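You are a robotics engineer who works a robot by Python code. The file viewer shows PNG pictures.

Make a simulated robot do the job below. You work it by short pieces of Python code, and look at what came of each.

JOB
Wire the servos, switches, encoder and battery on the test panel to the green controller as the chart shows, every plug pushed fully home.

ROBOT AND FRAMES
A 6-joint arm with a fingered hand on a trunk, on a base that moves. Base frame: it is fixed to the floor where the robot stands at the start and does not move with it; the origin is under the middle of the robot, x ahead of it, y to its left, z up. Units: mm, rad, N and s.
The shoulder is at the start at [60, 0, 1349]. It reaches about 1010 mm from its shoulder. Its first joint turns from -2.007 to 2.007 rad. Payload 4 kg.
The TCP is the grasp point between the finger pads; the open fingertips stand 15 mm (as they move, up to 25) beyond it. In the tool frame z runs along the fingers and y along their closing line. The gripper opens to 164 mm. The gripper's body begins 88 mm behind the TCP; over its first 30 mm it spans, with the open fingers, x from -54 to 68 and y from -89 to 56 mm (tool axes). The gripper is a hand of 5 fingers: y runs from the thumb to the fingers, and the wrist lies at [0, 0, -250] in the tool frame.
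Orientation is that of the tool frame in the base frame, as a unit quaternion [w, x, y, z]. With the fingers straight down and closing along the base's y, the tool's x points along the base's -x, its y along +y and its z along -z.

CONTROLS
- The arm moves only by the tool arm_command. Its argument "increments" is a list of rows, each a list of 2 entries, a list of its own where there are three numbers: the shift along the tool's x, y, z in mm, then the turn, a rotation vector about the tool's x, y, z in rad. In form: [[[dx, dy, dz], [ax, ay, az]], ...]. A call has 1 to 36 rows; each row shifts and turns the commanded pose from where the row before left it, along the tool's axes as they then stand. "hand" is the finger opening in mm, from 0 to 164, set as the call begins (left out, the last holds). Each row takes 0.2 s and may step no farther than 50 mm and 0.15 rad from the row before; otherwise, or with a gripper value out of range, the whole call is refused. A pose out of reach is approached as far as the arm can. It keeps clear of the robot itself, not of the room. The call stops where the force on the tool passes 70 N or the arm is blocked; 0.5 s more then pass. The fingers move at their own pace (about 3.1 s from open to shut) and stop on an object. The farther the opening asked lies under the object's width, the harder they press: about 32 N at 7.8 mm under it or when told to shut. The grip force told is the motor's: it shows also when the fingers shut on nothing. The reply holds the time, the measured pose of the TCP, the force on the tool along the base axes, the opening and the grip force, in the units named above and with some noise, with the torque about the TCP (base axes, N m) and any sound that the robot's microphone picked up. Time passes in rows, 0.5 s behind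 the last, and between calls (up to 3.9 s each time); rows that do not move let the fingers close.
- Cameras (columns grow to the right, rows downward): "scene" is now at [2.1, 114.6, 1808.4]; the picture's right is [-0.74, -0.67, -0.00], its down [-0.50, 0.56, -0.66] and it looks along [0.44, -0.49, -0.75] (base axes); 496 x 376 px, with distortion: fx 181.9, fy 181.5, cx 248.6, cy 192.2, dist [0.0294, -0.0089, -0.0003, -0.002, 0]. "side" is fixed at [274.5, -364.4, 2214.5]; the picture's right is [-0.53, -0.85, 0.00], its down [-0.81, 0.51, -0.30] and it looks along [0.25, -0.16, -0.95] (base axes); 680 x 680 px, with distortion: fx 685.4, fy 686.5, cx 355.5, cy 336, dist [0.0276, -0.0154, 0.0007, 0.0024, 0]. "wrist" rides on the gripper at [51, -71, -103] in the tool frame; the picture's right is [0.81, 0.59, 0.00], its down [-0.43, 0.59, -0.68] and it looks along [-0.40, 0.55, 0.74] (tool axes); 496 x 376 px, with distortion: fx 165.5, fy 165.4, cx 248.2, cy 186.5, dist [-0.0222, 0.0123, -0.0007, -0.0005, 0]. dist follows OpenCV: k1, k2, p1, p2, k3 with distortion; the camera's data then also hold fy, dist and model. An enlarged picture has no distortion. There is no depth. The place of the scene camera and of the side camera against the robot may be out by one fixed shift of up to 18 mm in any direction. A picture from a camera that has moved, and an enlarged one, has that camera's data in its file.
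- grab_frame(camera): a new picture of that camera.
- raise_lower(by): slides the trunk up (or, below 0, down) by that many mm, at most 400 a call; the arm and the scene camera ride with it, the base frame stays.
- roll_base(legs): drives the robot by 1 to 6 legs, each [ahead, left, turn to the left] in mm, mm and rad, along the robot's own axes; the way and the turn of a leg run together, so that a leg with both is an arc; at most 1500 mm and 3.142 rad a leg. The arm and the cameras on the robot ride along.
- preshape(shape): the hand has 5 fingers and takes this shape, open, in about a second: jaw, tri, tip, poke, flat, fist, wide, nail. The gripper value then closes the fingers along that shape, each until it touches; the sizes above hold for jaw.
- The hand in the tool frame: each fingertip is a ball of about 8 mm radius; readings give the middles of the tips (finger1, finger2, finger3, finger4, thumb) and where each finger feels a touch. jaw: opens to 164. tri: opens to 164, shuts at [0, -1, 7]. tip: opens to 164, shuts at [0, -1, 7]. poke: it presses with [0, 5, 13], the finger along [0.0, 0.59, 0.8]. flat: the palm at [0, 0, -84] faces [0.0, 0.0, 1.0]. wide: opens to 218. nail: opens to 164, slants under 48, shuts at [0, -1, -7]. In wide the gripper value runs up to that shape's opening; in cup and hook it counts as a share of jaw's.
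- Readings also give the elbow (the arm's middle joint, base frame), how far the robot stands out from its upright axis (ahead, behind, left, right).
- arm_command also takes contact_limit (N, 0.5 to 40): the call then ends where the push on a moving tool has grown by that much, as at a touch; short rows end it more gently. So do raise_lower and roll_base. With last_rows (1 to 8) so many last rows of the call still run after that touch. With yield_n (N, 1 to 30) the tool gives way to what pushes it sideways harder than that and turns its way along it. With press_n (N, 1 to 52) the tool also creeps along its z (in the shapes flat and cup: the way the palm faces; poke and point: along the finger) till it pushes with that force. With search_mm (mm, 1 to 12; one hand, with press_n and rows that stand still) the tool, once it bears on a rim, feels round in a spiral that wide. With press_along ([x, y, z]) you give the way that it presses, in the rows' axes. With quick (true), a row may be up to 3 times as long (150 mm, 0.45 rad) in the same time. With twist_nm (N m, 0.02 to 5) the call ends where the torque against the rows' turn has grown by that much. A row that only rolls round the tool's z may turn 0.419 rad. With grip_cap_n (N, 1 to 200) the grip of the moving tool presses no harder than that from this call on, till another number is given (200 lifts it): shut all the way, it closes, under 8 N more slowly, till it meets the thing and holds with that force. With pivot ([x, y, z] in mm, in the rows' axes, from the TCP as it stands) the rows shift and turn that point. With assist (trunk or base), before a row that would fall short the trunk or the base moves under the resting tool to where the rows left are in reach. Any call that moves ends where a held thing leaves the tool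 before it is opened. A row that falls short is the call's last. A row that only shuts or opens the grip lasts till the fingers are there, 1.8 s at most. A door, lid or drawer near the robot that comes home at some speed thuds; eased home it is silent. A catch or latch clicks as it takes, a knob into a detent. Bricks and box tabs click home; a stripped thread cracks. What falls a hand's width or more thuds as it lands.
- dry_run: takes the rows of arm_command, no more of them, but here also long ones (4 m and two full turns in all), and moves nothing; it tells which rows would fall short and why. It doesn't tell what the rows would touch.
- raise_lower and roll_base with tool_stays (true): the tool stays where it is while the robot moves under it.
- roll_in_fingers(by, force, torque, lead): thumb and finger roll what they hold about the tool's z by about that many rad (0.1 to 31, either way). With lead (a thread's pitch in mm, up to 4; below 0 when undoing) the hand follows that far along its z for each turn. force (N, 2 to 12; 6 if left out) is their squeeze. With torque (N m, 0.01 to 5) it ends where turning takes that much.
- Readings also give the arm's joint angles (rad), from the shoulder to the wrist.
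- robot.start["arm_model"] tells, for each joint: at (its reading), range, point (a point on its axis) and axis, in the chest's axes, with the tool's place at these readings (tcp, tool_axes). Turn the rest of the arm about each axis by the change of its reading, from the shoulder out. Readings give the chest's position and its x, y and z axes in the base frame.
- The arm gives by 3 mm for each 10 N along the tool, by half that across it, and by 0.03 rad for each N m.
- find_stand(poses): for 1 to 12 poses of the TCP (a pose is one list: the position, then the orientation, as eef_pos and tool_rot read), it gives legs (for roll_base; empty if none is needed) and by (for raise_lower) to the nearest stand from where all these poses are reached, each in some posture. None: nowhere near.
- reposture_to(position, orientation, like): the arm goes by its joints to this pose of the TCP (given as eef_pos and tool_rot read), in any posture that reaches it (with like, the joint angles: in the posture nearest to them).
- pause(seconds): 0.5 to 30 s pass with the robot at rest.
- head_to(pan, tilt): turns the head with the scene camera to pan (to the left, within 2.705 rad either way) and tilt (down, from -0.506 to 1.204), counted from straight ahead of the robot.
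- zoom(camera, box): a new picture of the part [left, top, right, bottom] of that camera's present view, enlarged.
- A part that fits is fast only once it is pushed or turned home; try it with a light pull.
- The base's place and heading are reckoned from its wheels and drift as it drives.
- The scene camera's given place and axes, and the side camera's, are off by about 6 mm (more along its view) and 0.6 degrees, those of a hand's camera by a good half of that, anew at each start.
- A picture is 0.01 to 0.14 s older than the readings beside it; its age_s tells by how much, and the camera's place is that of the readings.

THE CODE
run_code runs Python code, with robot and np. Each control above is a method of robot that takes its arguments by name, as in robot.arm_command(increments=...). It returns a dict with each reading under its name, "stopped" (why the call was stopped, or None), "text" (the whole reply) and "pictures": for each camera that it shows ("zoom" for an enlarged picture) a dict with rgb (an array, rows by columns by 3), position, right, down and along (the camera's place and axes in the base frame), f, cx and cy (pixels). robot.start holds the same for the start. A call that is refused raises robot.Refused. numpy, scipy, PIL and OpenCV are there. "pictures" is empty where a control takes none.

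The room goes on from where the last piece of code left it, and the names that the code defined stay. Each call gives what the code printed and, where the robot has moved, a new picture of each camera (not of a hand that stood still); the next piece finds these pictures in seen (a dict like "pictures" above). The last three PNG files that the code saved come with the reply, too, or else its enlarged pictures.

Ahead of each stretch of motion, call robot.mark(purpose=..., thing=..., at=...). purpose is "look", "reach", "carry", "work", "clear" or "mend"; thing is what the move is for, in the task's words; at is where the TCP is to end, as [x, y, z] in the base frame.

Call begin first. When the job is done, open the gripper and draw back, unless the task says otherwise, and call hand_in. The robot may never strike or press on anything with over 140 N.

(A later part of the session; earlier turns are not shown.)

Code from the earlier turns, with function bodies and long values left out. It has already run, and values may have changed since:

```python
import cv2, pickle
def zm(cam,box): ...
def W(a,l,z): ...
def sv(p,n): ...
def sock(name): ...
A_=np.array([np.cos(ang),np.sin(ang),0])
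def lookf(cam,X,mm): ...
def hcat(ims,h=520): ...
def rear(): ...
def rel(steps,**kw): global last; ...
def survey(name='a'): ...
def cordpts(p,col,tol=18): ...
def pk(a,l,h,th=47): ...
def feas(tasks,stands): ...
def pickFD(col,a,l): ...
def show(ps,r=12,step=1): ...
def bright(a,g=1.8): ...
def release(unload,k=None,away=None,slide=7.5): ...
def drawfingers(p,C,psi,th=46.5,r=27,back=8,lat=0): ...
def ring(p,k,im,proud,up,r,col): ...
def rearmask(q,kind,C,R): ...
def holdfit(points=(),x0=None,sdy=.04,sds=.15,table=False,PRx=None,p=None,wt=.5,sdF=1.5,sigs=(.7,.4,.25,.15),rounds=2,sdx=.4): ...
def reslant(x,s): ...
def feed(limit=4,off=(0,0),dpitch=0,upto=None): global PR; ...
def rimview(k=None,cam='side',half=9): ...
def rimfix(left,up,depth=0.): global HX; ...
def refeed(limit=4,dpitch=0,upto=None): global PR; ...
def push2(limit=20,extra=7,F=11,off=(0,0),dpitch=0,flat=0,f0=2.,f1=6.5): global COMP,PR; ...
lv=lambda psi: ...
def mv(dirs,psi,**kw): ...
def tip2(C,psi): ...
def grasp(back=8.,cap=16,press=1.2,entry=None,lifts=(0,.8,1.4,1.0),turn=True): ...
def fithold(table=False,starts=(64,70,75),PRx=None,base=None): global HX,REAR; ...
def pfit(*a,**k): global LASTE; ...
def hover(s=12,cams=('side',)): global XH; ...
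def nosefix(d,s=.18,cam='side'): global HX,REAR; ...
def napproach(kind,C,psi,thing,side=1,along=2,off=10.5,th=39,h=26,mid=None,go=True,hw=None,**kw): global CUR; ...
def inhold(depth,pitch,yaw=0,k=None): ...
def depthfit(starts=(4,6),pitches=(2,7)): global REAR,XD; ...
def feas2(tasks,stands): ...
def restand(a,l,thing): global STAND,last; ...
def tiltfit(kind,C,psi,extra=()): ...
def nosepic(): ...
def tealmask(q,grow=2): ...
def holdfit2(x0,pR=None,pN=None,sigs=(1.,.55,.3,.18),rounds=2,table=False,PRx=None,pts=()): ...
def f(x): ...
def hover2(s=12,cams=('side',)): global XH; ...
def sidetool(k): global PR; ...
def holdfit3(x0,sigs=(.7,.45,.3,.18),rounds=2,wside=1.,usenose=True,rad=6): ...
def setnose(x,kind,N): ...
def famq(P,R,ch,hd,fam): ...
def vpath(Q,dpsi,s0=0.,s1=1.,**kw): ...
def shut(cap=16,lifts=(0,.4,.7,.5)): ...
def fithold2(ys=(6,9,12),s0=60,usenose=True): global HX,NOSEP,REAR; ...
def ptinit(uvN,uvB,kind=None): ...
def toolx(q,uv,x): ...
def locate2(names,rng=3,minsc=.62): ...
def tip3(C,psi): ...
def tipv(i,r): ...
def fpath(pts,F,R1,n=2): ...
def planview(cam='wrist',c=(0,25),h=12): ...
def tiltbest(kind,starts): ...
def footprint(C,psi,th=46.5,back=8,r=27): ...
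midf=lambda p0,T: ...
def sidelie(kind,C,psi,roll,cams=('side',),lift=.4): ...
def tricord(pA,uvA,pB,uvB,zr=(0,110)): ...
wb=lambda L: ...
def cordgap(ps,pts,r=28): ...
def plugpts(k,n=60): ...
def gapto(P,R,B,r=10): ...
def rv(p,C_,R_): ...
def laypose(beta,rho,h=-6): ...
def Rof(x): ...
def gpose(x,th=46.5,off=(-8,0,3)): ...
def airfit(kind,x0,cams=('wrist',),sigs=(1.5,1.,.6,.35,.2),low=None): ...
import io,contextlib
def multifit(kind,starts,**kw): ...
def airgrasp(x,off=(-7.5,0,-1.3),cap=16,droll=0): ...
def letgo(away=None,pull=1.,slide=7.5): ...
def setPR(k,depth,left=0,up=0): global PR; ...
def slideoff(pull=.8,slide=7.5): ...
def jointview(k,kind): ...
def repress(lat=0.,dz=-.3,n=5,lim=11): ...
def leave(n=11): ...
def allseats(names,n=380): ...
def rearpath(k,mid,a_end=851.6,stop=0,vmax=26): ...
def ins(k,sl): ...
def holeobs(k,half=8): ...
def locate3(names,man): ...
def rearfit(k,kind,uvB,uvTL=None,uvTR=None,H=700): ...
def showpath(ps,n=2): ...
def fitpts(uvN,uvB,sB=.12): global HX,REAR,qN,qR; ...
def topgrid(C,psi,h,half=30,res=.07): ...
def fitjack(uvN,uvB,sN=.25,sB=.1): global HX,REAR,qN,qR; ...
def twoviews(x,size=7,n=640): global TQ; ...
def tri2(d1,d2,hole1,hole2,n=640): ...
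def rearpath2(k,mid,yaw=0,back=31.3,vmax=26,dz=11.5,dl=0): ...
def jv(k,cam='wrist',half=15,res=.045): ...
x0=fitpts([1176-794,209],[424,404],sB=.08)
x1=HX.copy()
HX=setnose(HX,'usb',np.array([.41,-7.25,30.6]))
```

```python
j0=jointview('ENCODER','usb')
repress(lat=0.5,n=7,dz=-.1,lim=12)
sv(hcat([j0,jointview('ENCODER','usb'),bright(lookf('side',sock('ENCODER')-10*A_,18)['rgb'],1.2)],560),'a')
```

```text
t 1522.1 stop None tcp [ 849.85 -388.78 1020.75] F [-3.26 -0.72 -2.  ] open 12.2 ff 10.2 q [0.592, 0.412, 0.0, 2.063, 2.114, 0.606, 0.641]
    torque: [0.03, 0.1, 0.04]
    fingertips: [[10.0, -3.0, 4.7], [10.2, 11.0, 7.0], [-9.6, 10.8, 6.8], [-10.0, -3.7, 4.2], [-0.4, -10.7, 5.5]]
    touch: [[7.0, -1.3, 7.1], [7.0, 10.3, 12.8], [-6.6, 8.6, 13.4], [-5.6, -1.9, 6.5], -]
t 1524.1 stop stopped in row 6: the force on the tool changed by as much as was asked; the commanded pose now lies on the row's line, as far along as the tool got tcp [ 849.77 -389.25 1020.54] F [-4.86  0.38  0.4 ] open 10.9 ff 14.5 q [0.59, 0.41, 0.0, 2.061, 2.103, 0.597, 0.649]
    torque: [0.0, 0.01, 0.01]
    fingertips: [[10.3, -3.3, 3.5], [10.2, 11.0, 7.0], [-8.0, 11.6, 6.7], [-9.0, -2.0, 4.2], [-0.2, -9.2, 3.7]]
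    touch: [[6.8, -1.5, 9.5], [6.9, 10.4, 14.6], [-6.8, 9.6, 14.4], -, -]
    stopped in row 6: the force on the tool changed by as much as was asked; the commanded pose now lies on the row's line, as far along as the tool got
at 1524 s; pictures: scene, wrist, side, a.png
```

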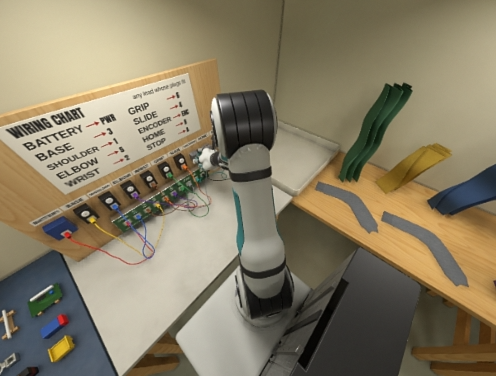

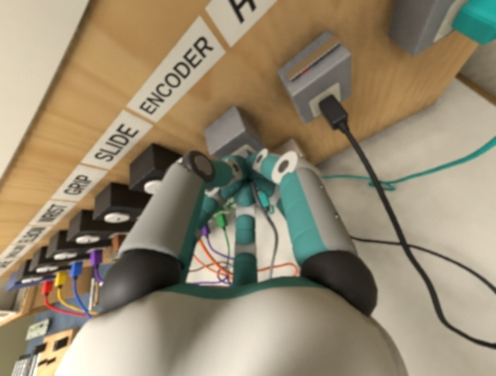

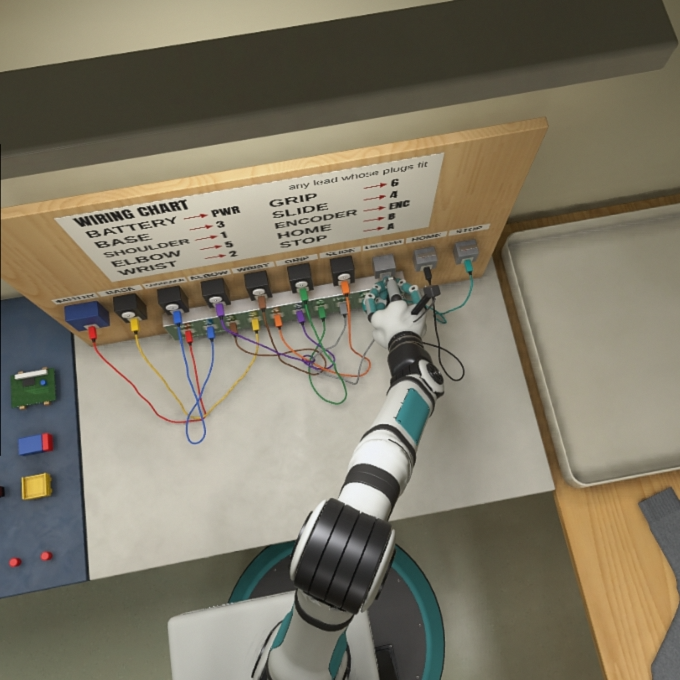

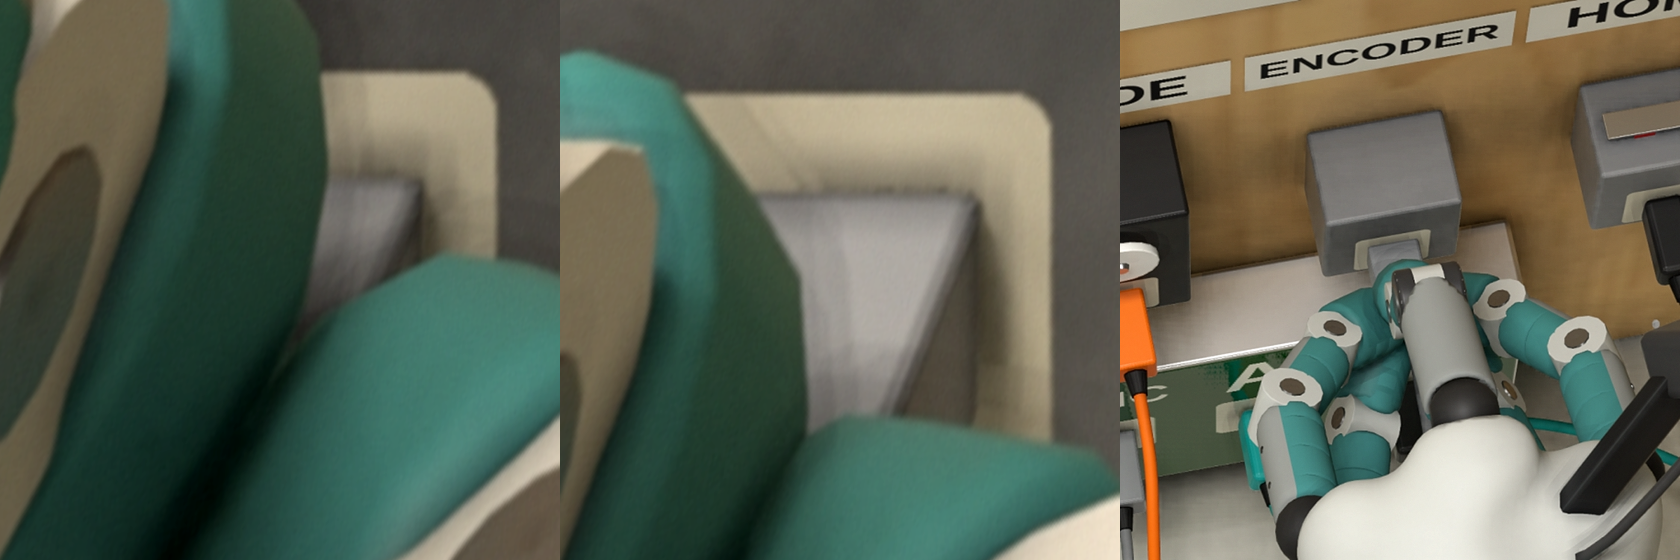

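```python
def jvs(names,cam='side',n=380):
    ims=[]
    for k in names:
        with contextlib.redirect_stdout(io.StringIO()): im=jv(k,cam,half=15,res=.05)
        im=cv2.resize(im,(n,n),interpolation=cv2.INTER_AREA);cv2.putText(im,k,(5,n-10),0,.8,(255,255,0),2);ims.append(im)
    while len(ims)%5: ims.append(ims[0]*0)
    return np.vstack([np.hstack(ims[i:i+5]) for i in range(0,len(ims),5)])
sv(jvs(['1','2','3','4','5','6','PWR','BASE','SHOULDER','ELBOW','WRIST','GRIP','SLIDE','BATTERY','ENC']),'a')
```

```text
at 1524 s; pictures: a.png
```

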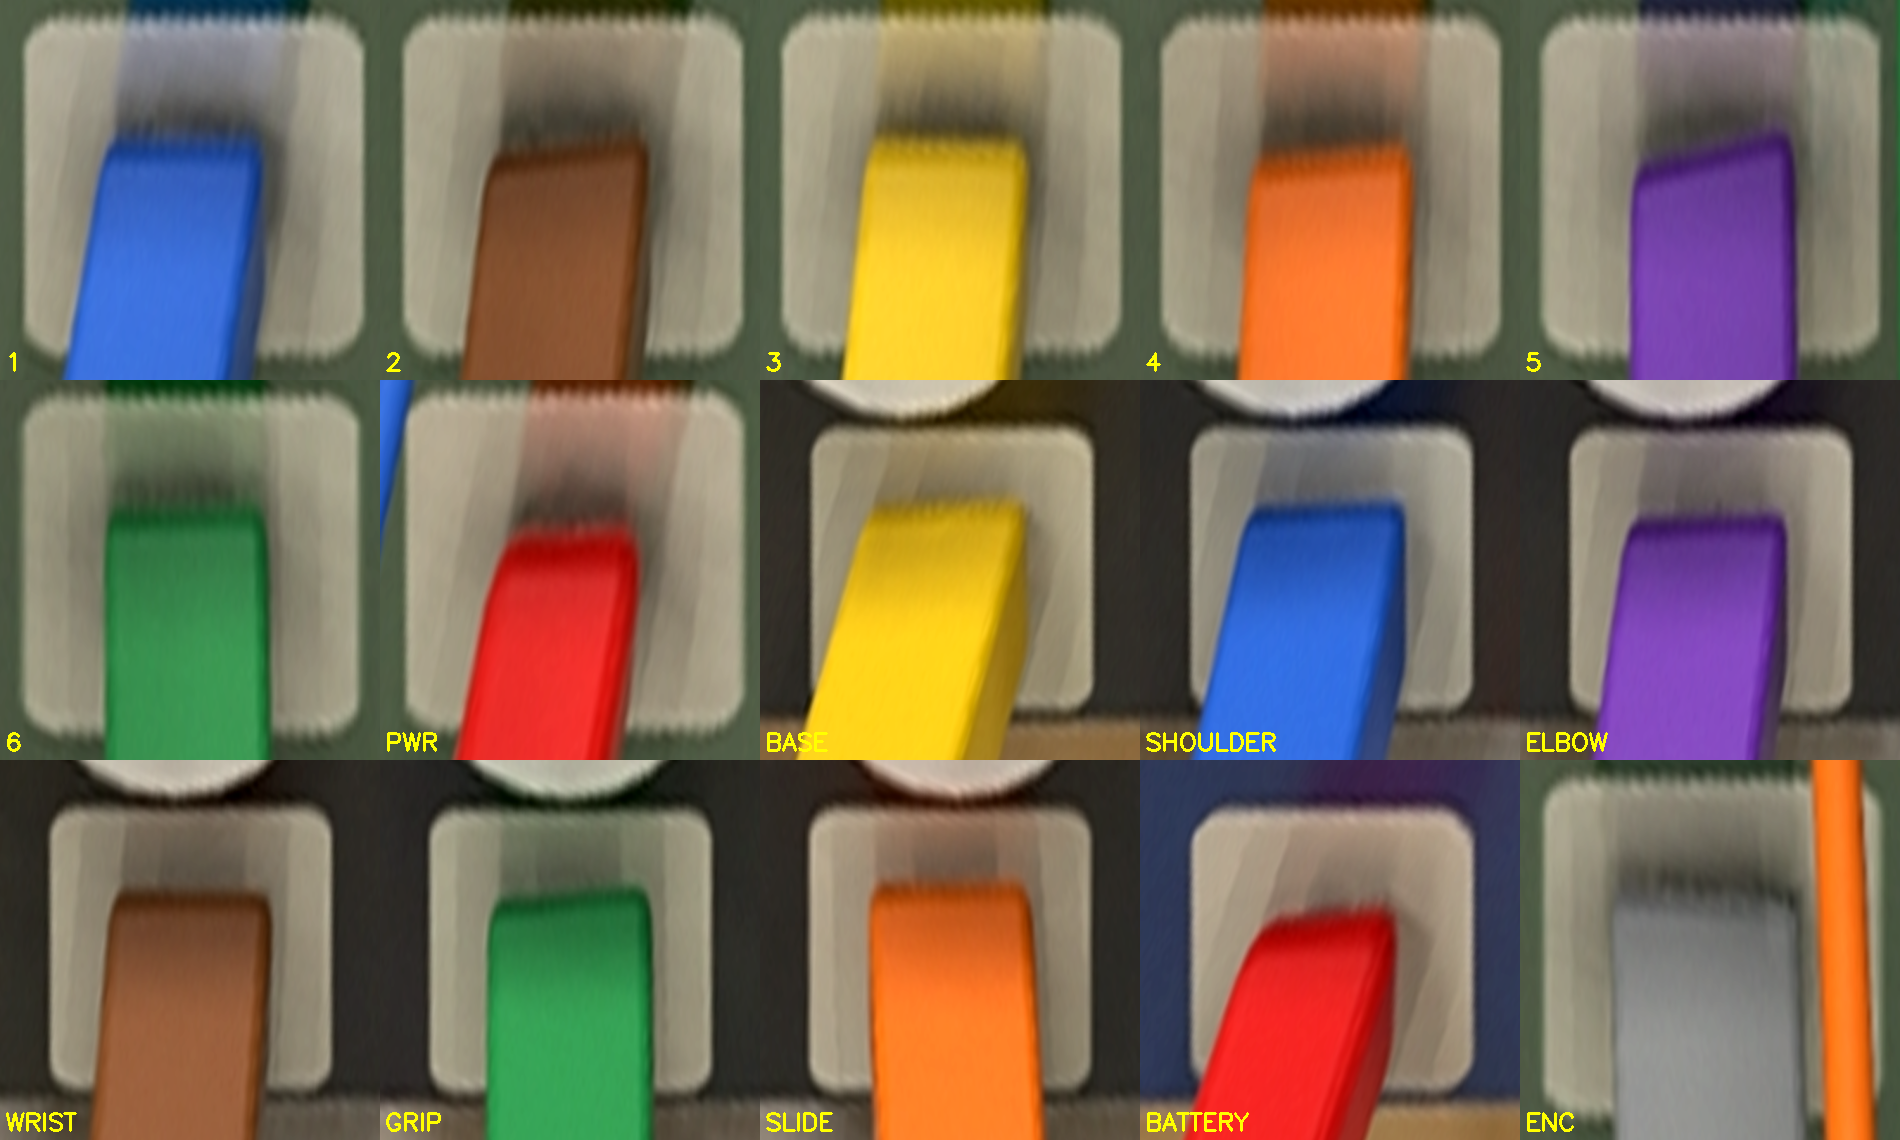

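```python
robot.mark(purpose='clear',thing='grey USB lead, second plug',at=W(700,-389,1150).tolist())
rel([(-1,0,0),(-1,0,0),(-1.5,0,0),(-3,0,0),(-5,0,0),(-8,0,3),(-14,0,12),(-20,0,20),(-24,0,24),(-24,0,24),(-22,0,20),(-16,0,14),(-8,0,7)],hand=42,grip_cap_n=16)
sv(jvs(['PWR','1','2','3','4','5','6','ENC','A','B','BATTERY','BASE','SHOULDER','ELBOW','WRIST','GRIP','SLIDE','ENCODER','HOME','STOP'],n=360),'a')
with contextlib.redirect_stdout(io.StringIO()): FD=survey('b')
p=zm('side',[30,110,600,680]) if False else robot.zoom(camera='side',box=[40,110,560,630])['pictures']['zoom']
sv(cv2.resize(p['rgb'],None,fx=2,fy=2,interpolation=cv2.INTER_CUBIC),'c')
```

```text
t 1527.2 stop None tcp [ 701.89 -388.65 1144.51] F [-0.08 -0.35 -0.6 ] open 41.7 ff 0.1 q [0.831, -0.101, 0.0, 2.339, 1.588, 0.709, 1.086]
    torque: [-0.01, 0.02, 0.01]
    fingertips: [[28.8, -9.6, 6.9], [17.3, 23.3, 6.5], [-17.3, 22.8, 6.7], [-26.8, -8.4, 6.6], [-0.4, -29.1, 6.4]]
at 1527 s; pictures: scene, wrist, side, a.png, b.png, c.png
```

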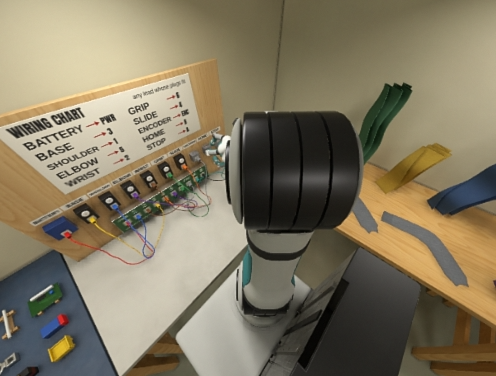

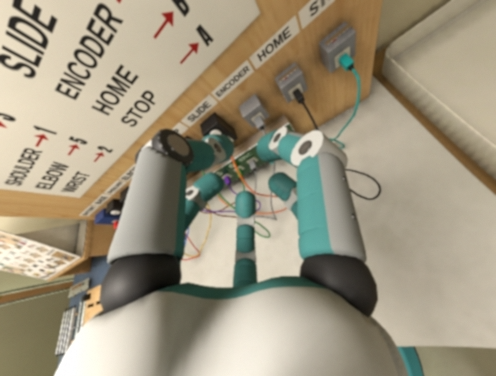

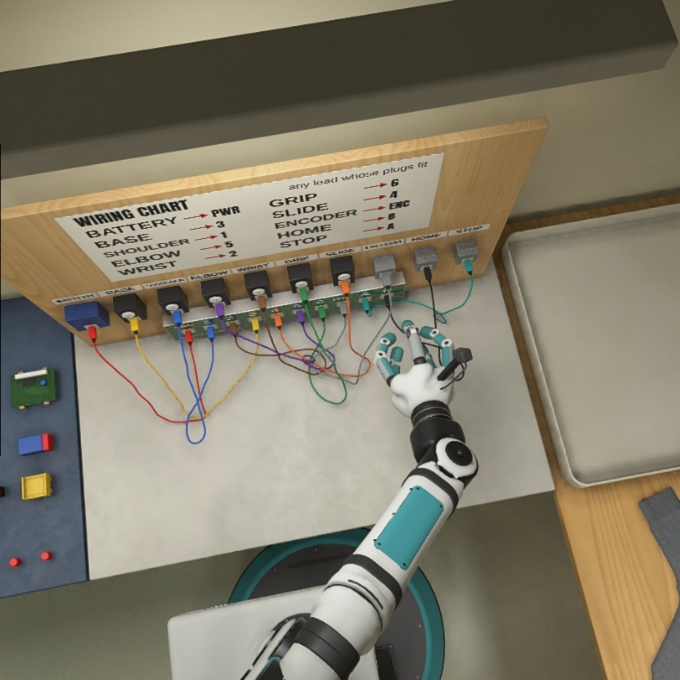

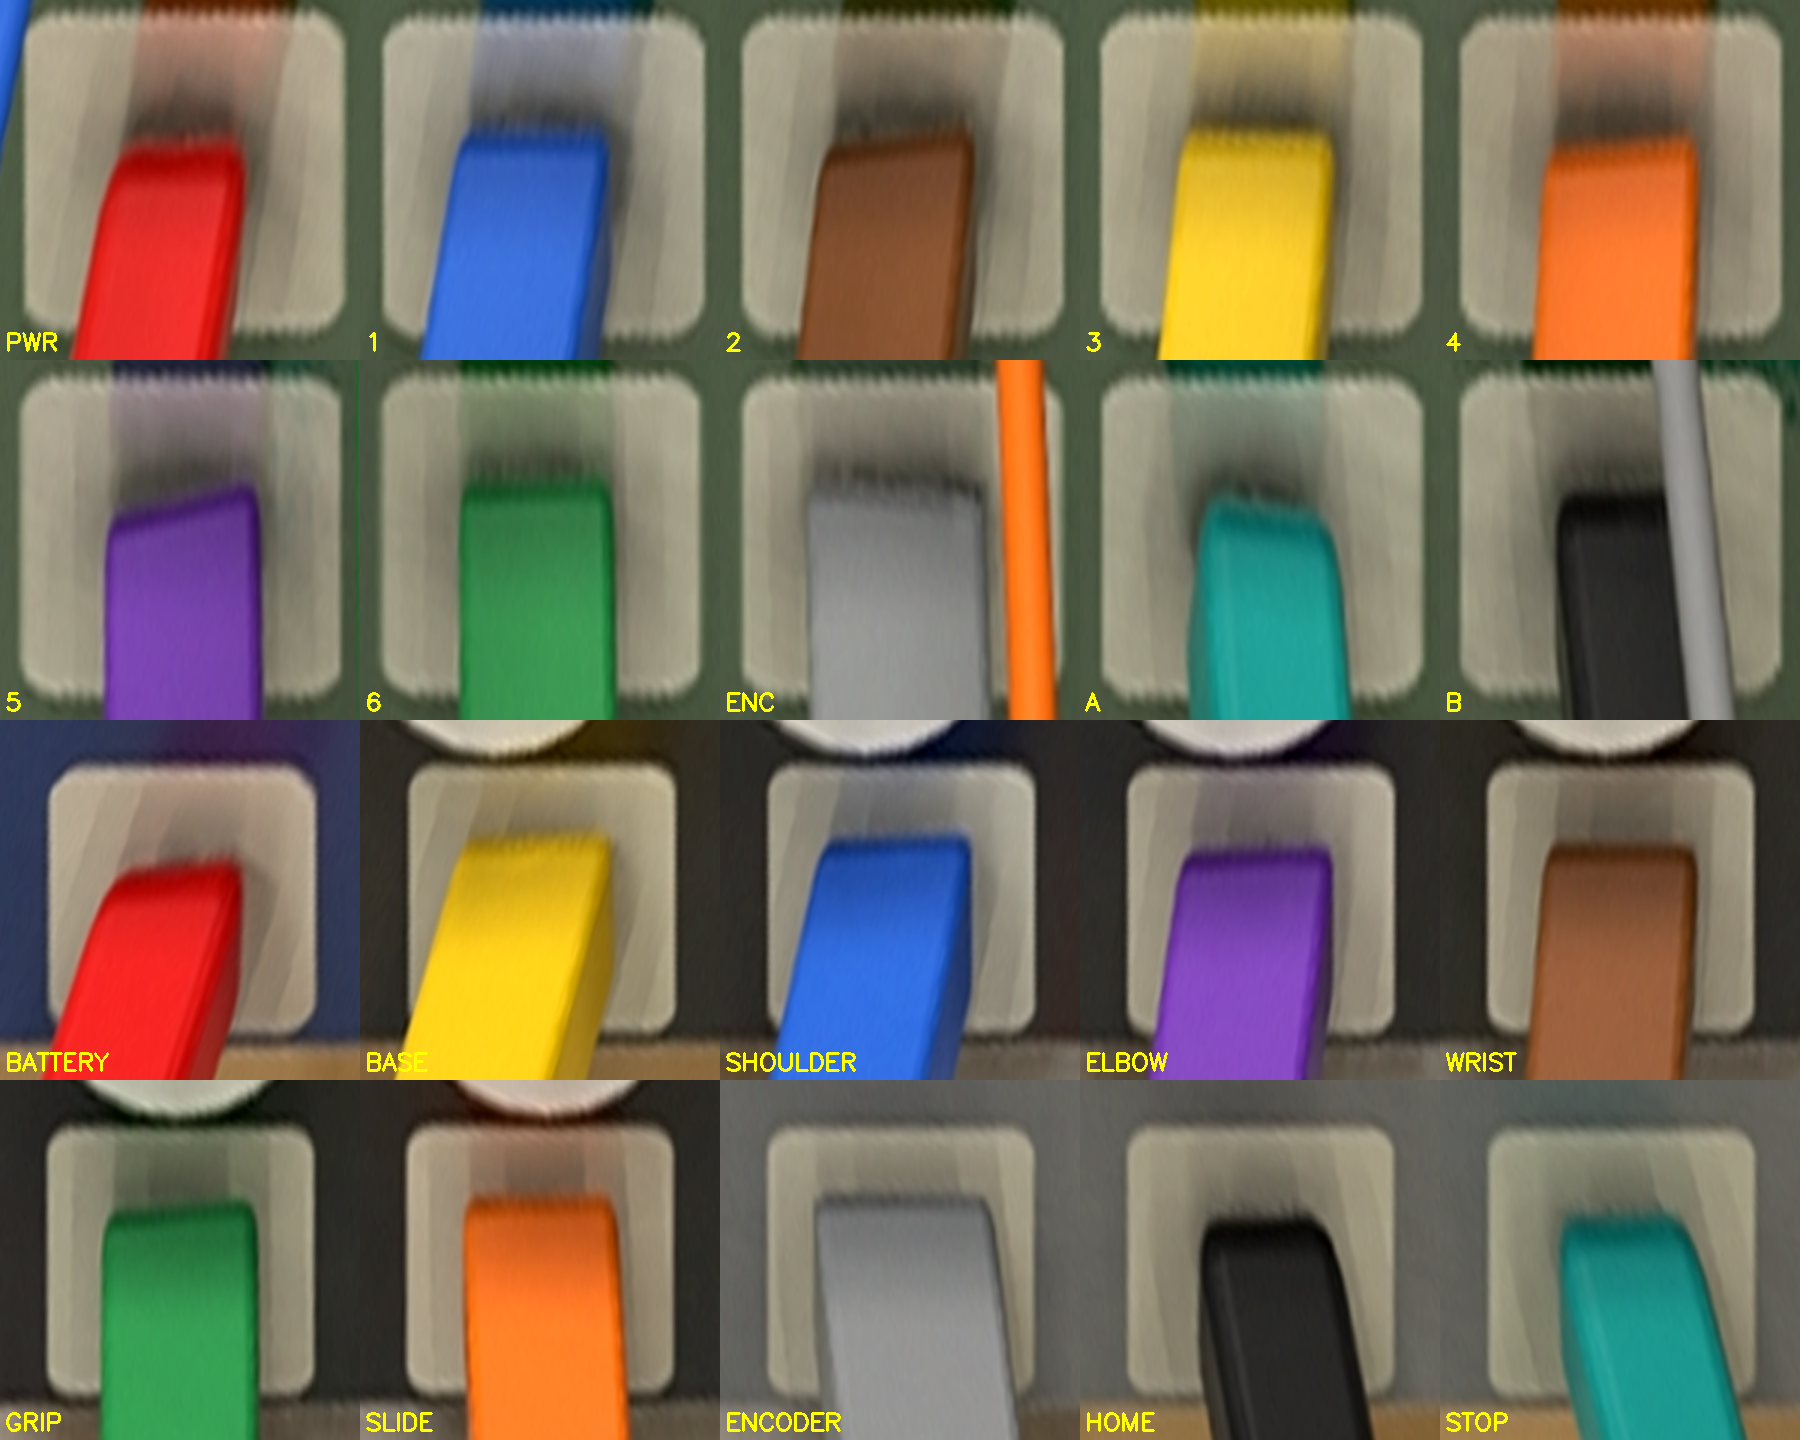

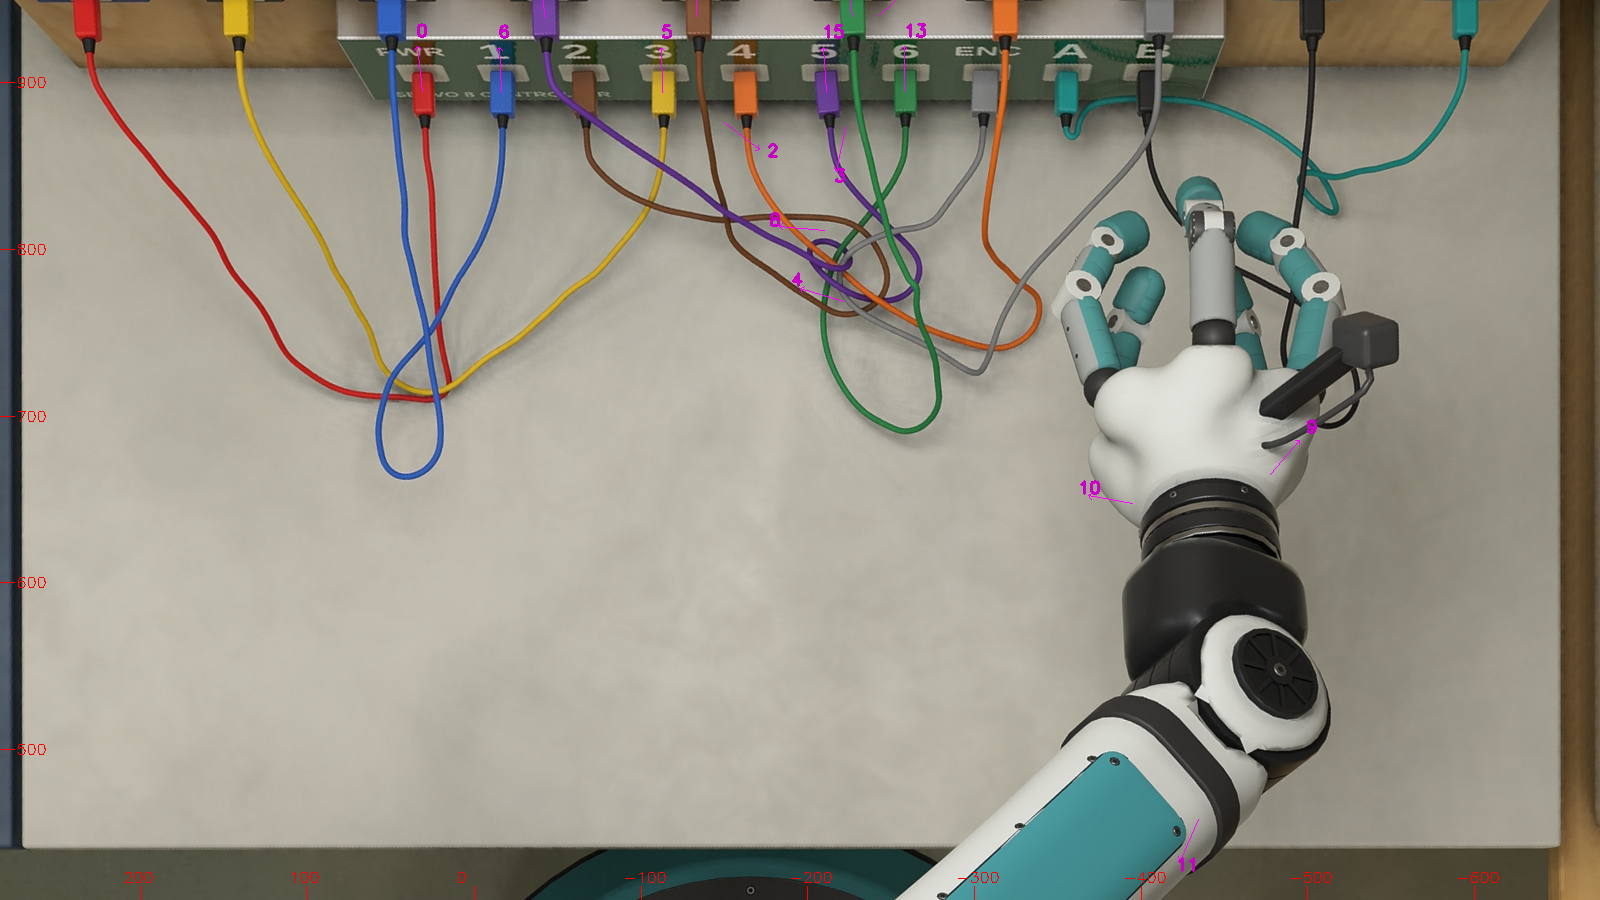

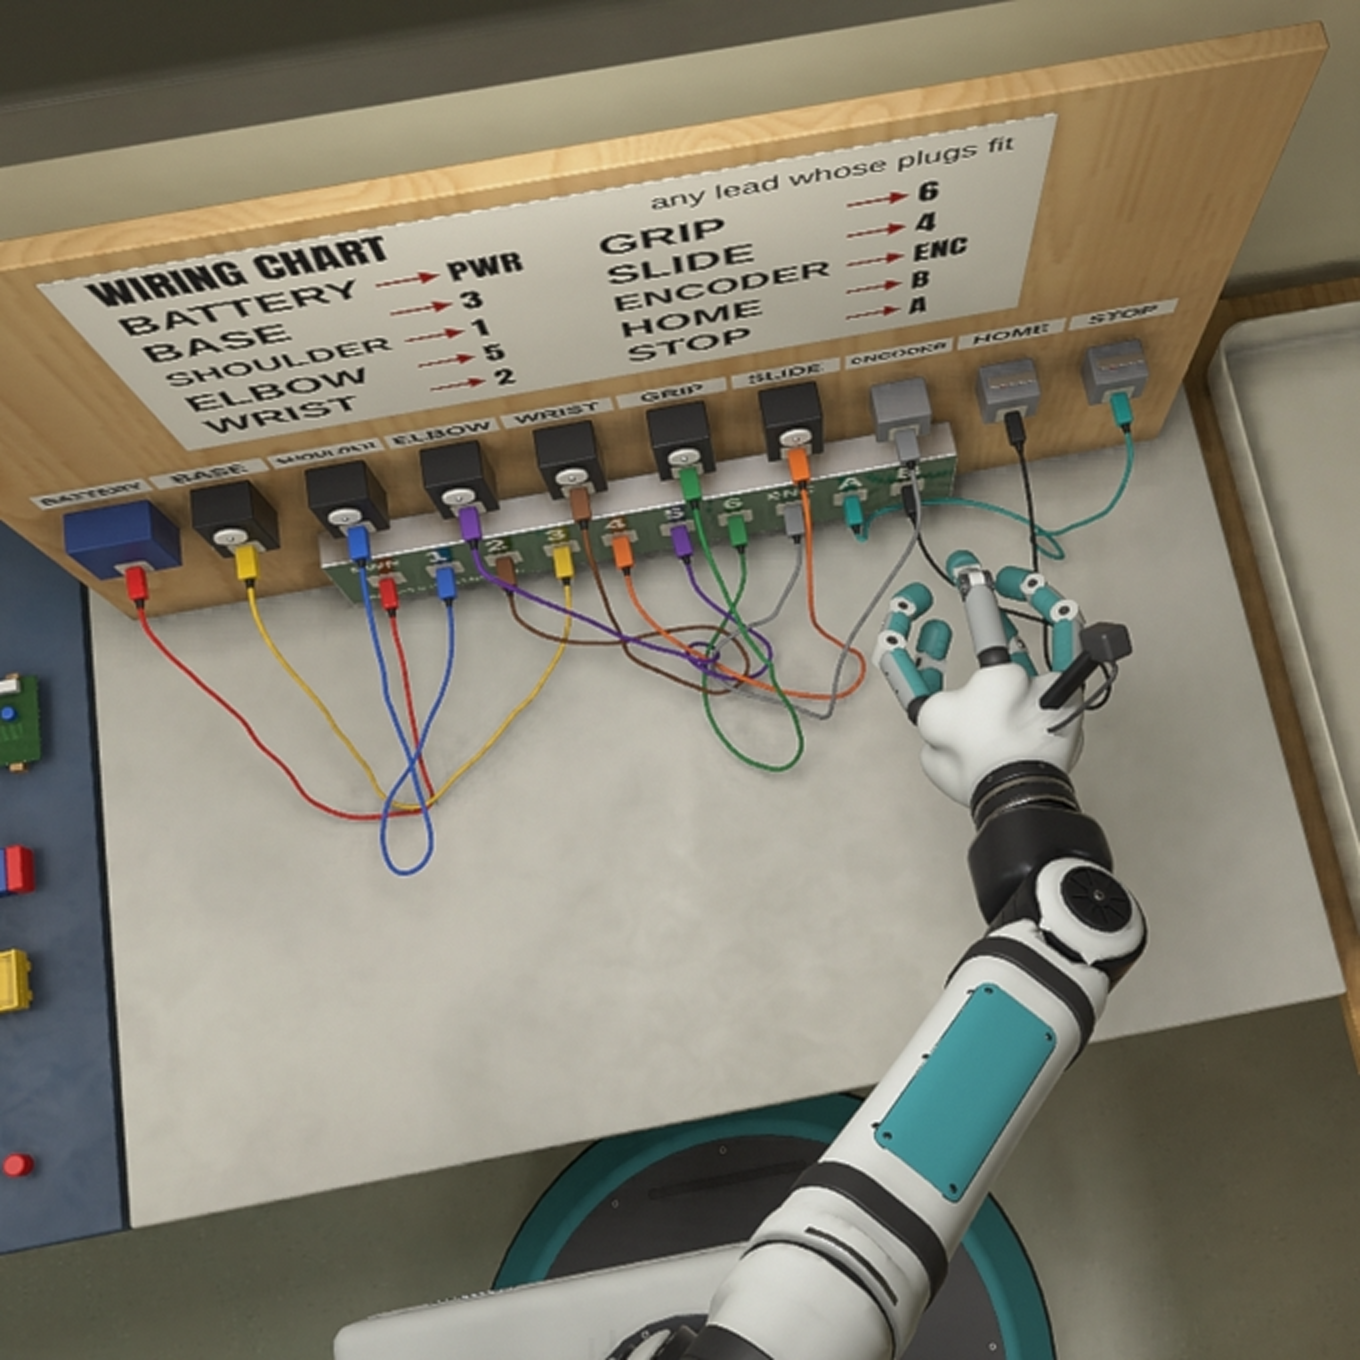

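Request:
hand_in()

```text
Handed in.
```

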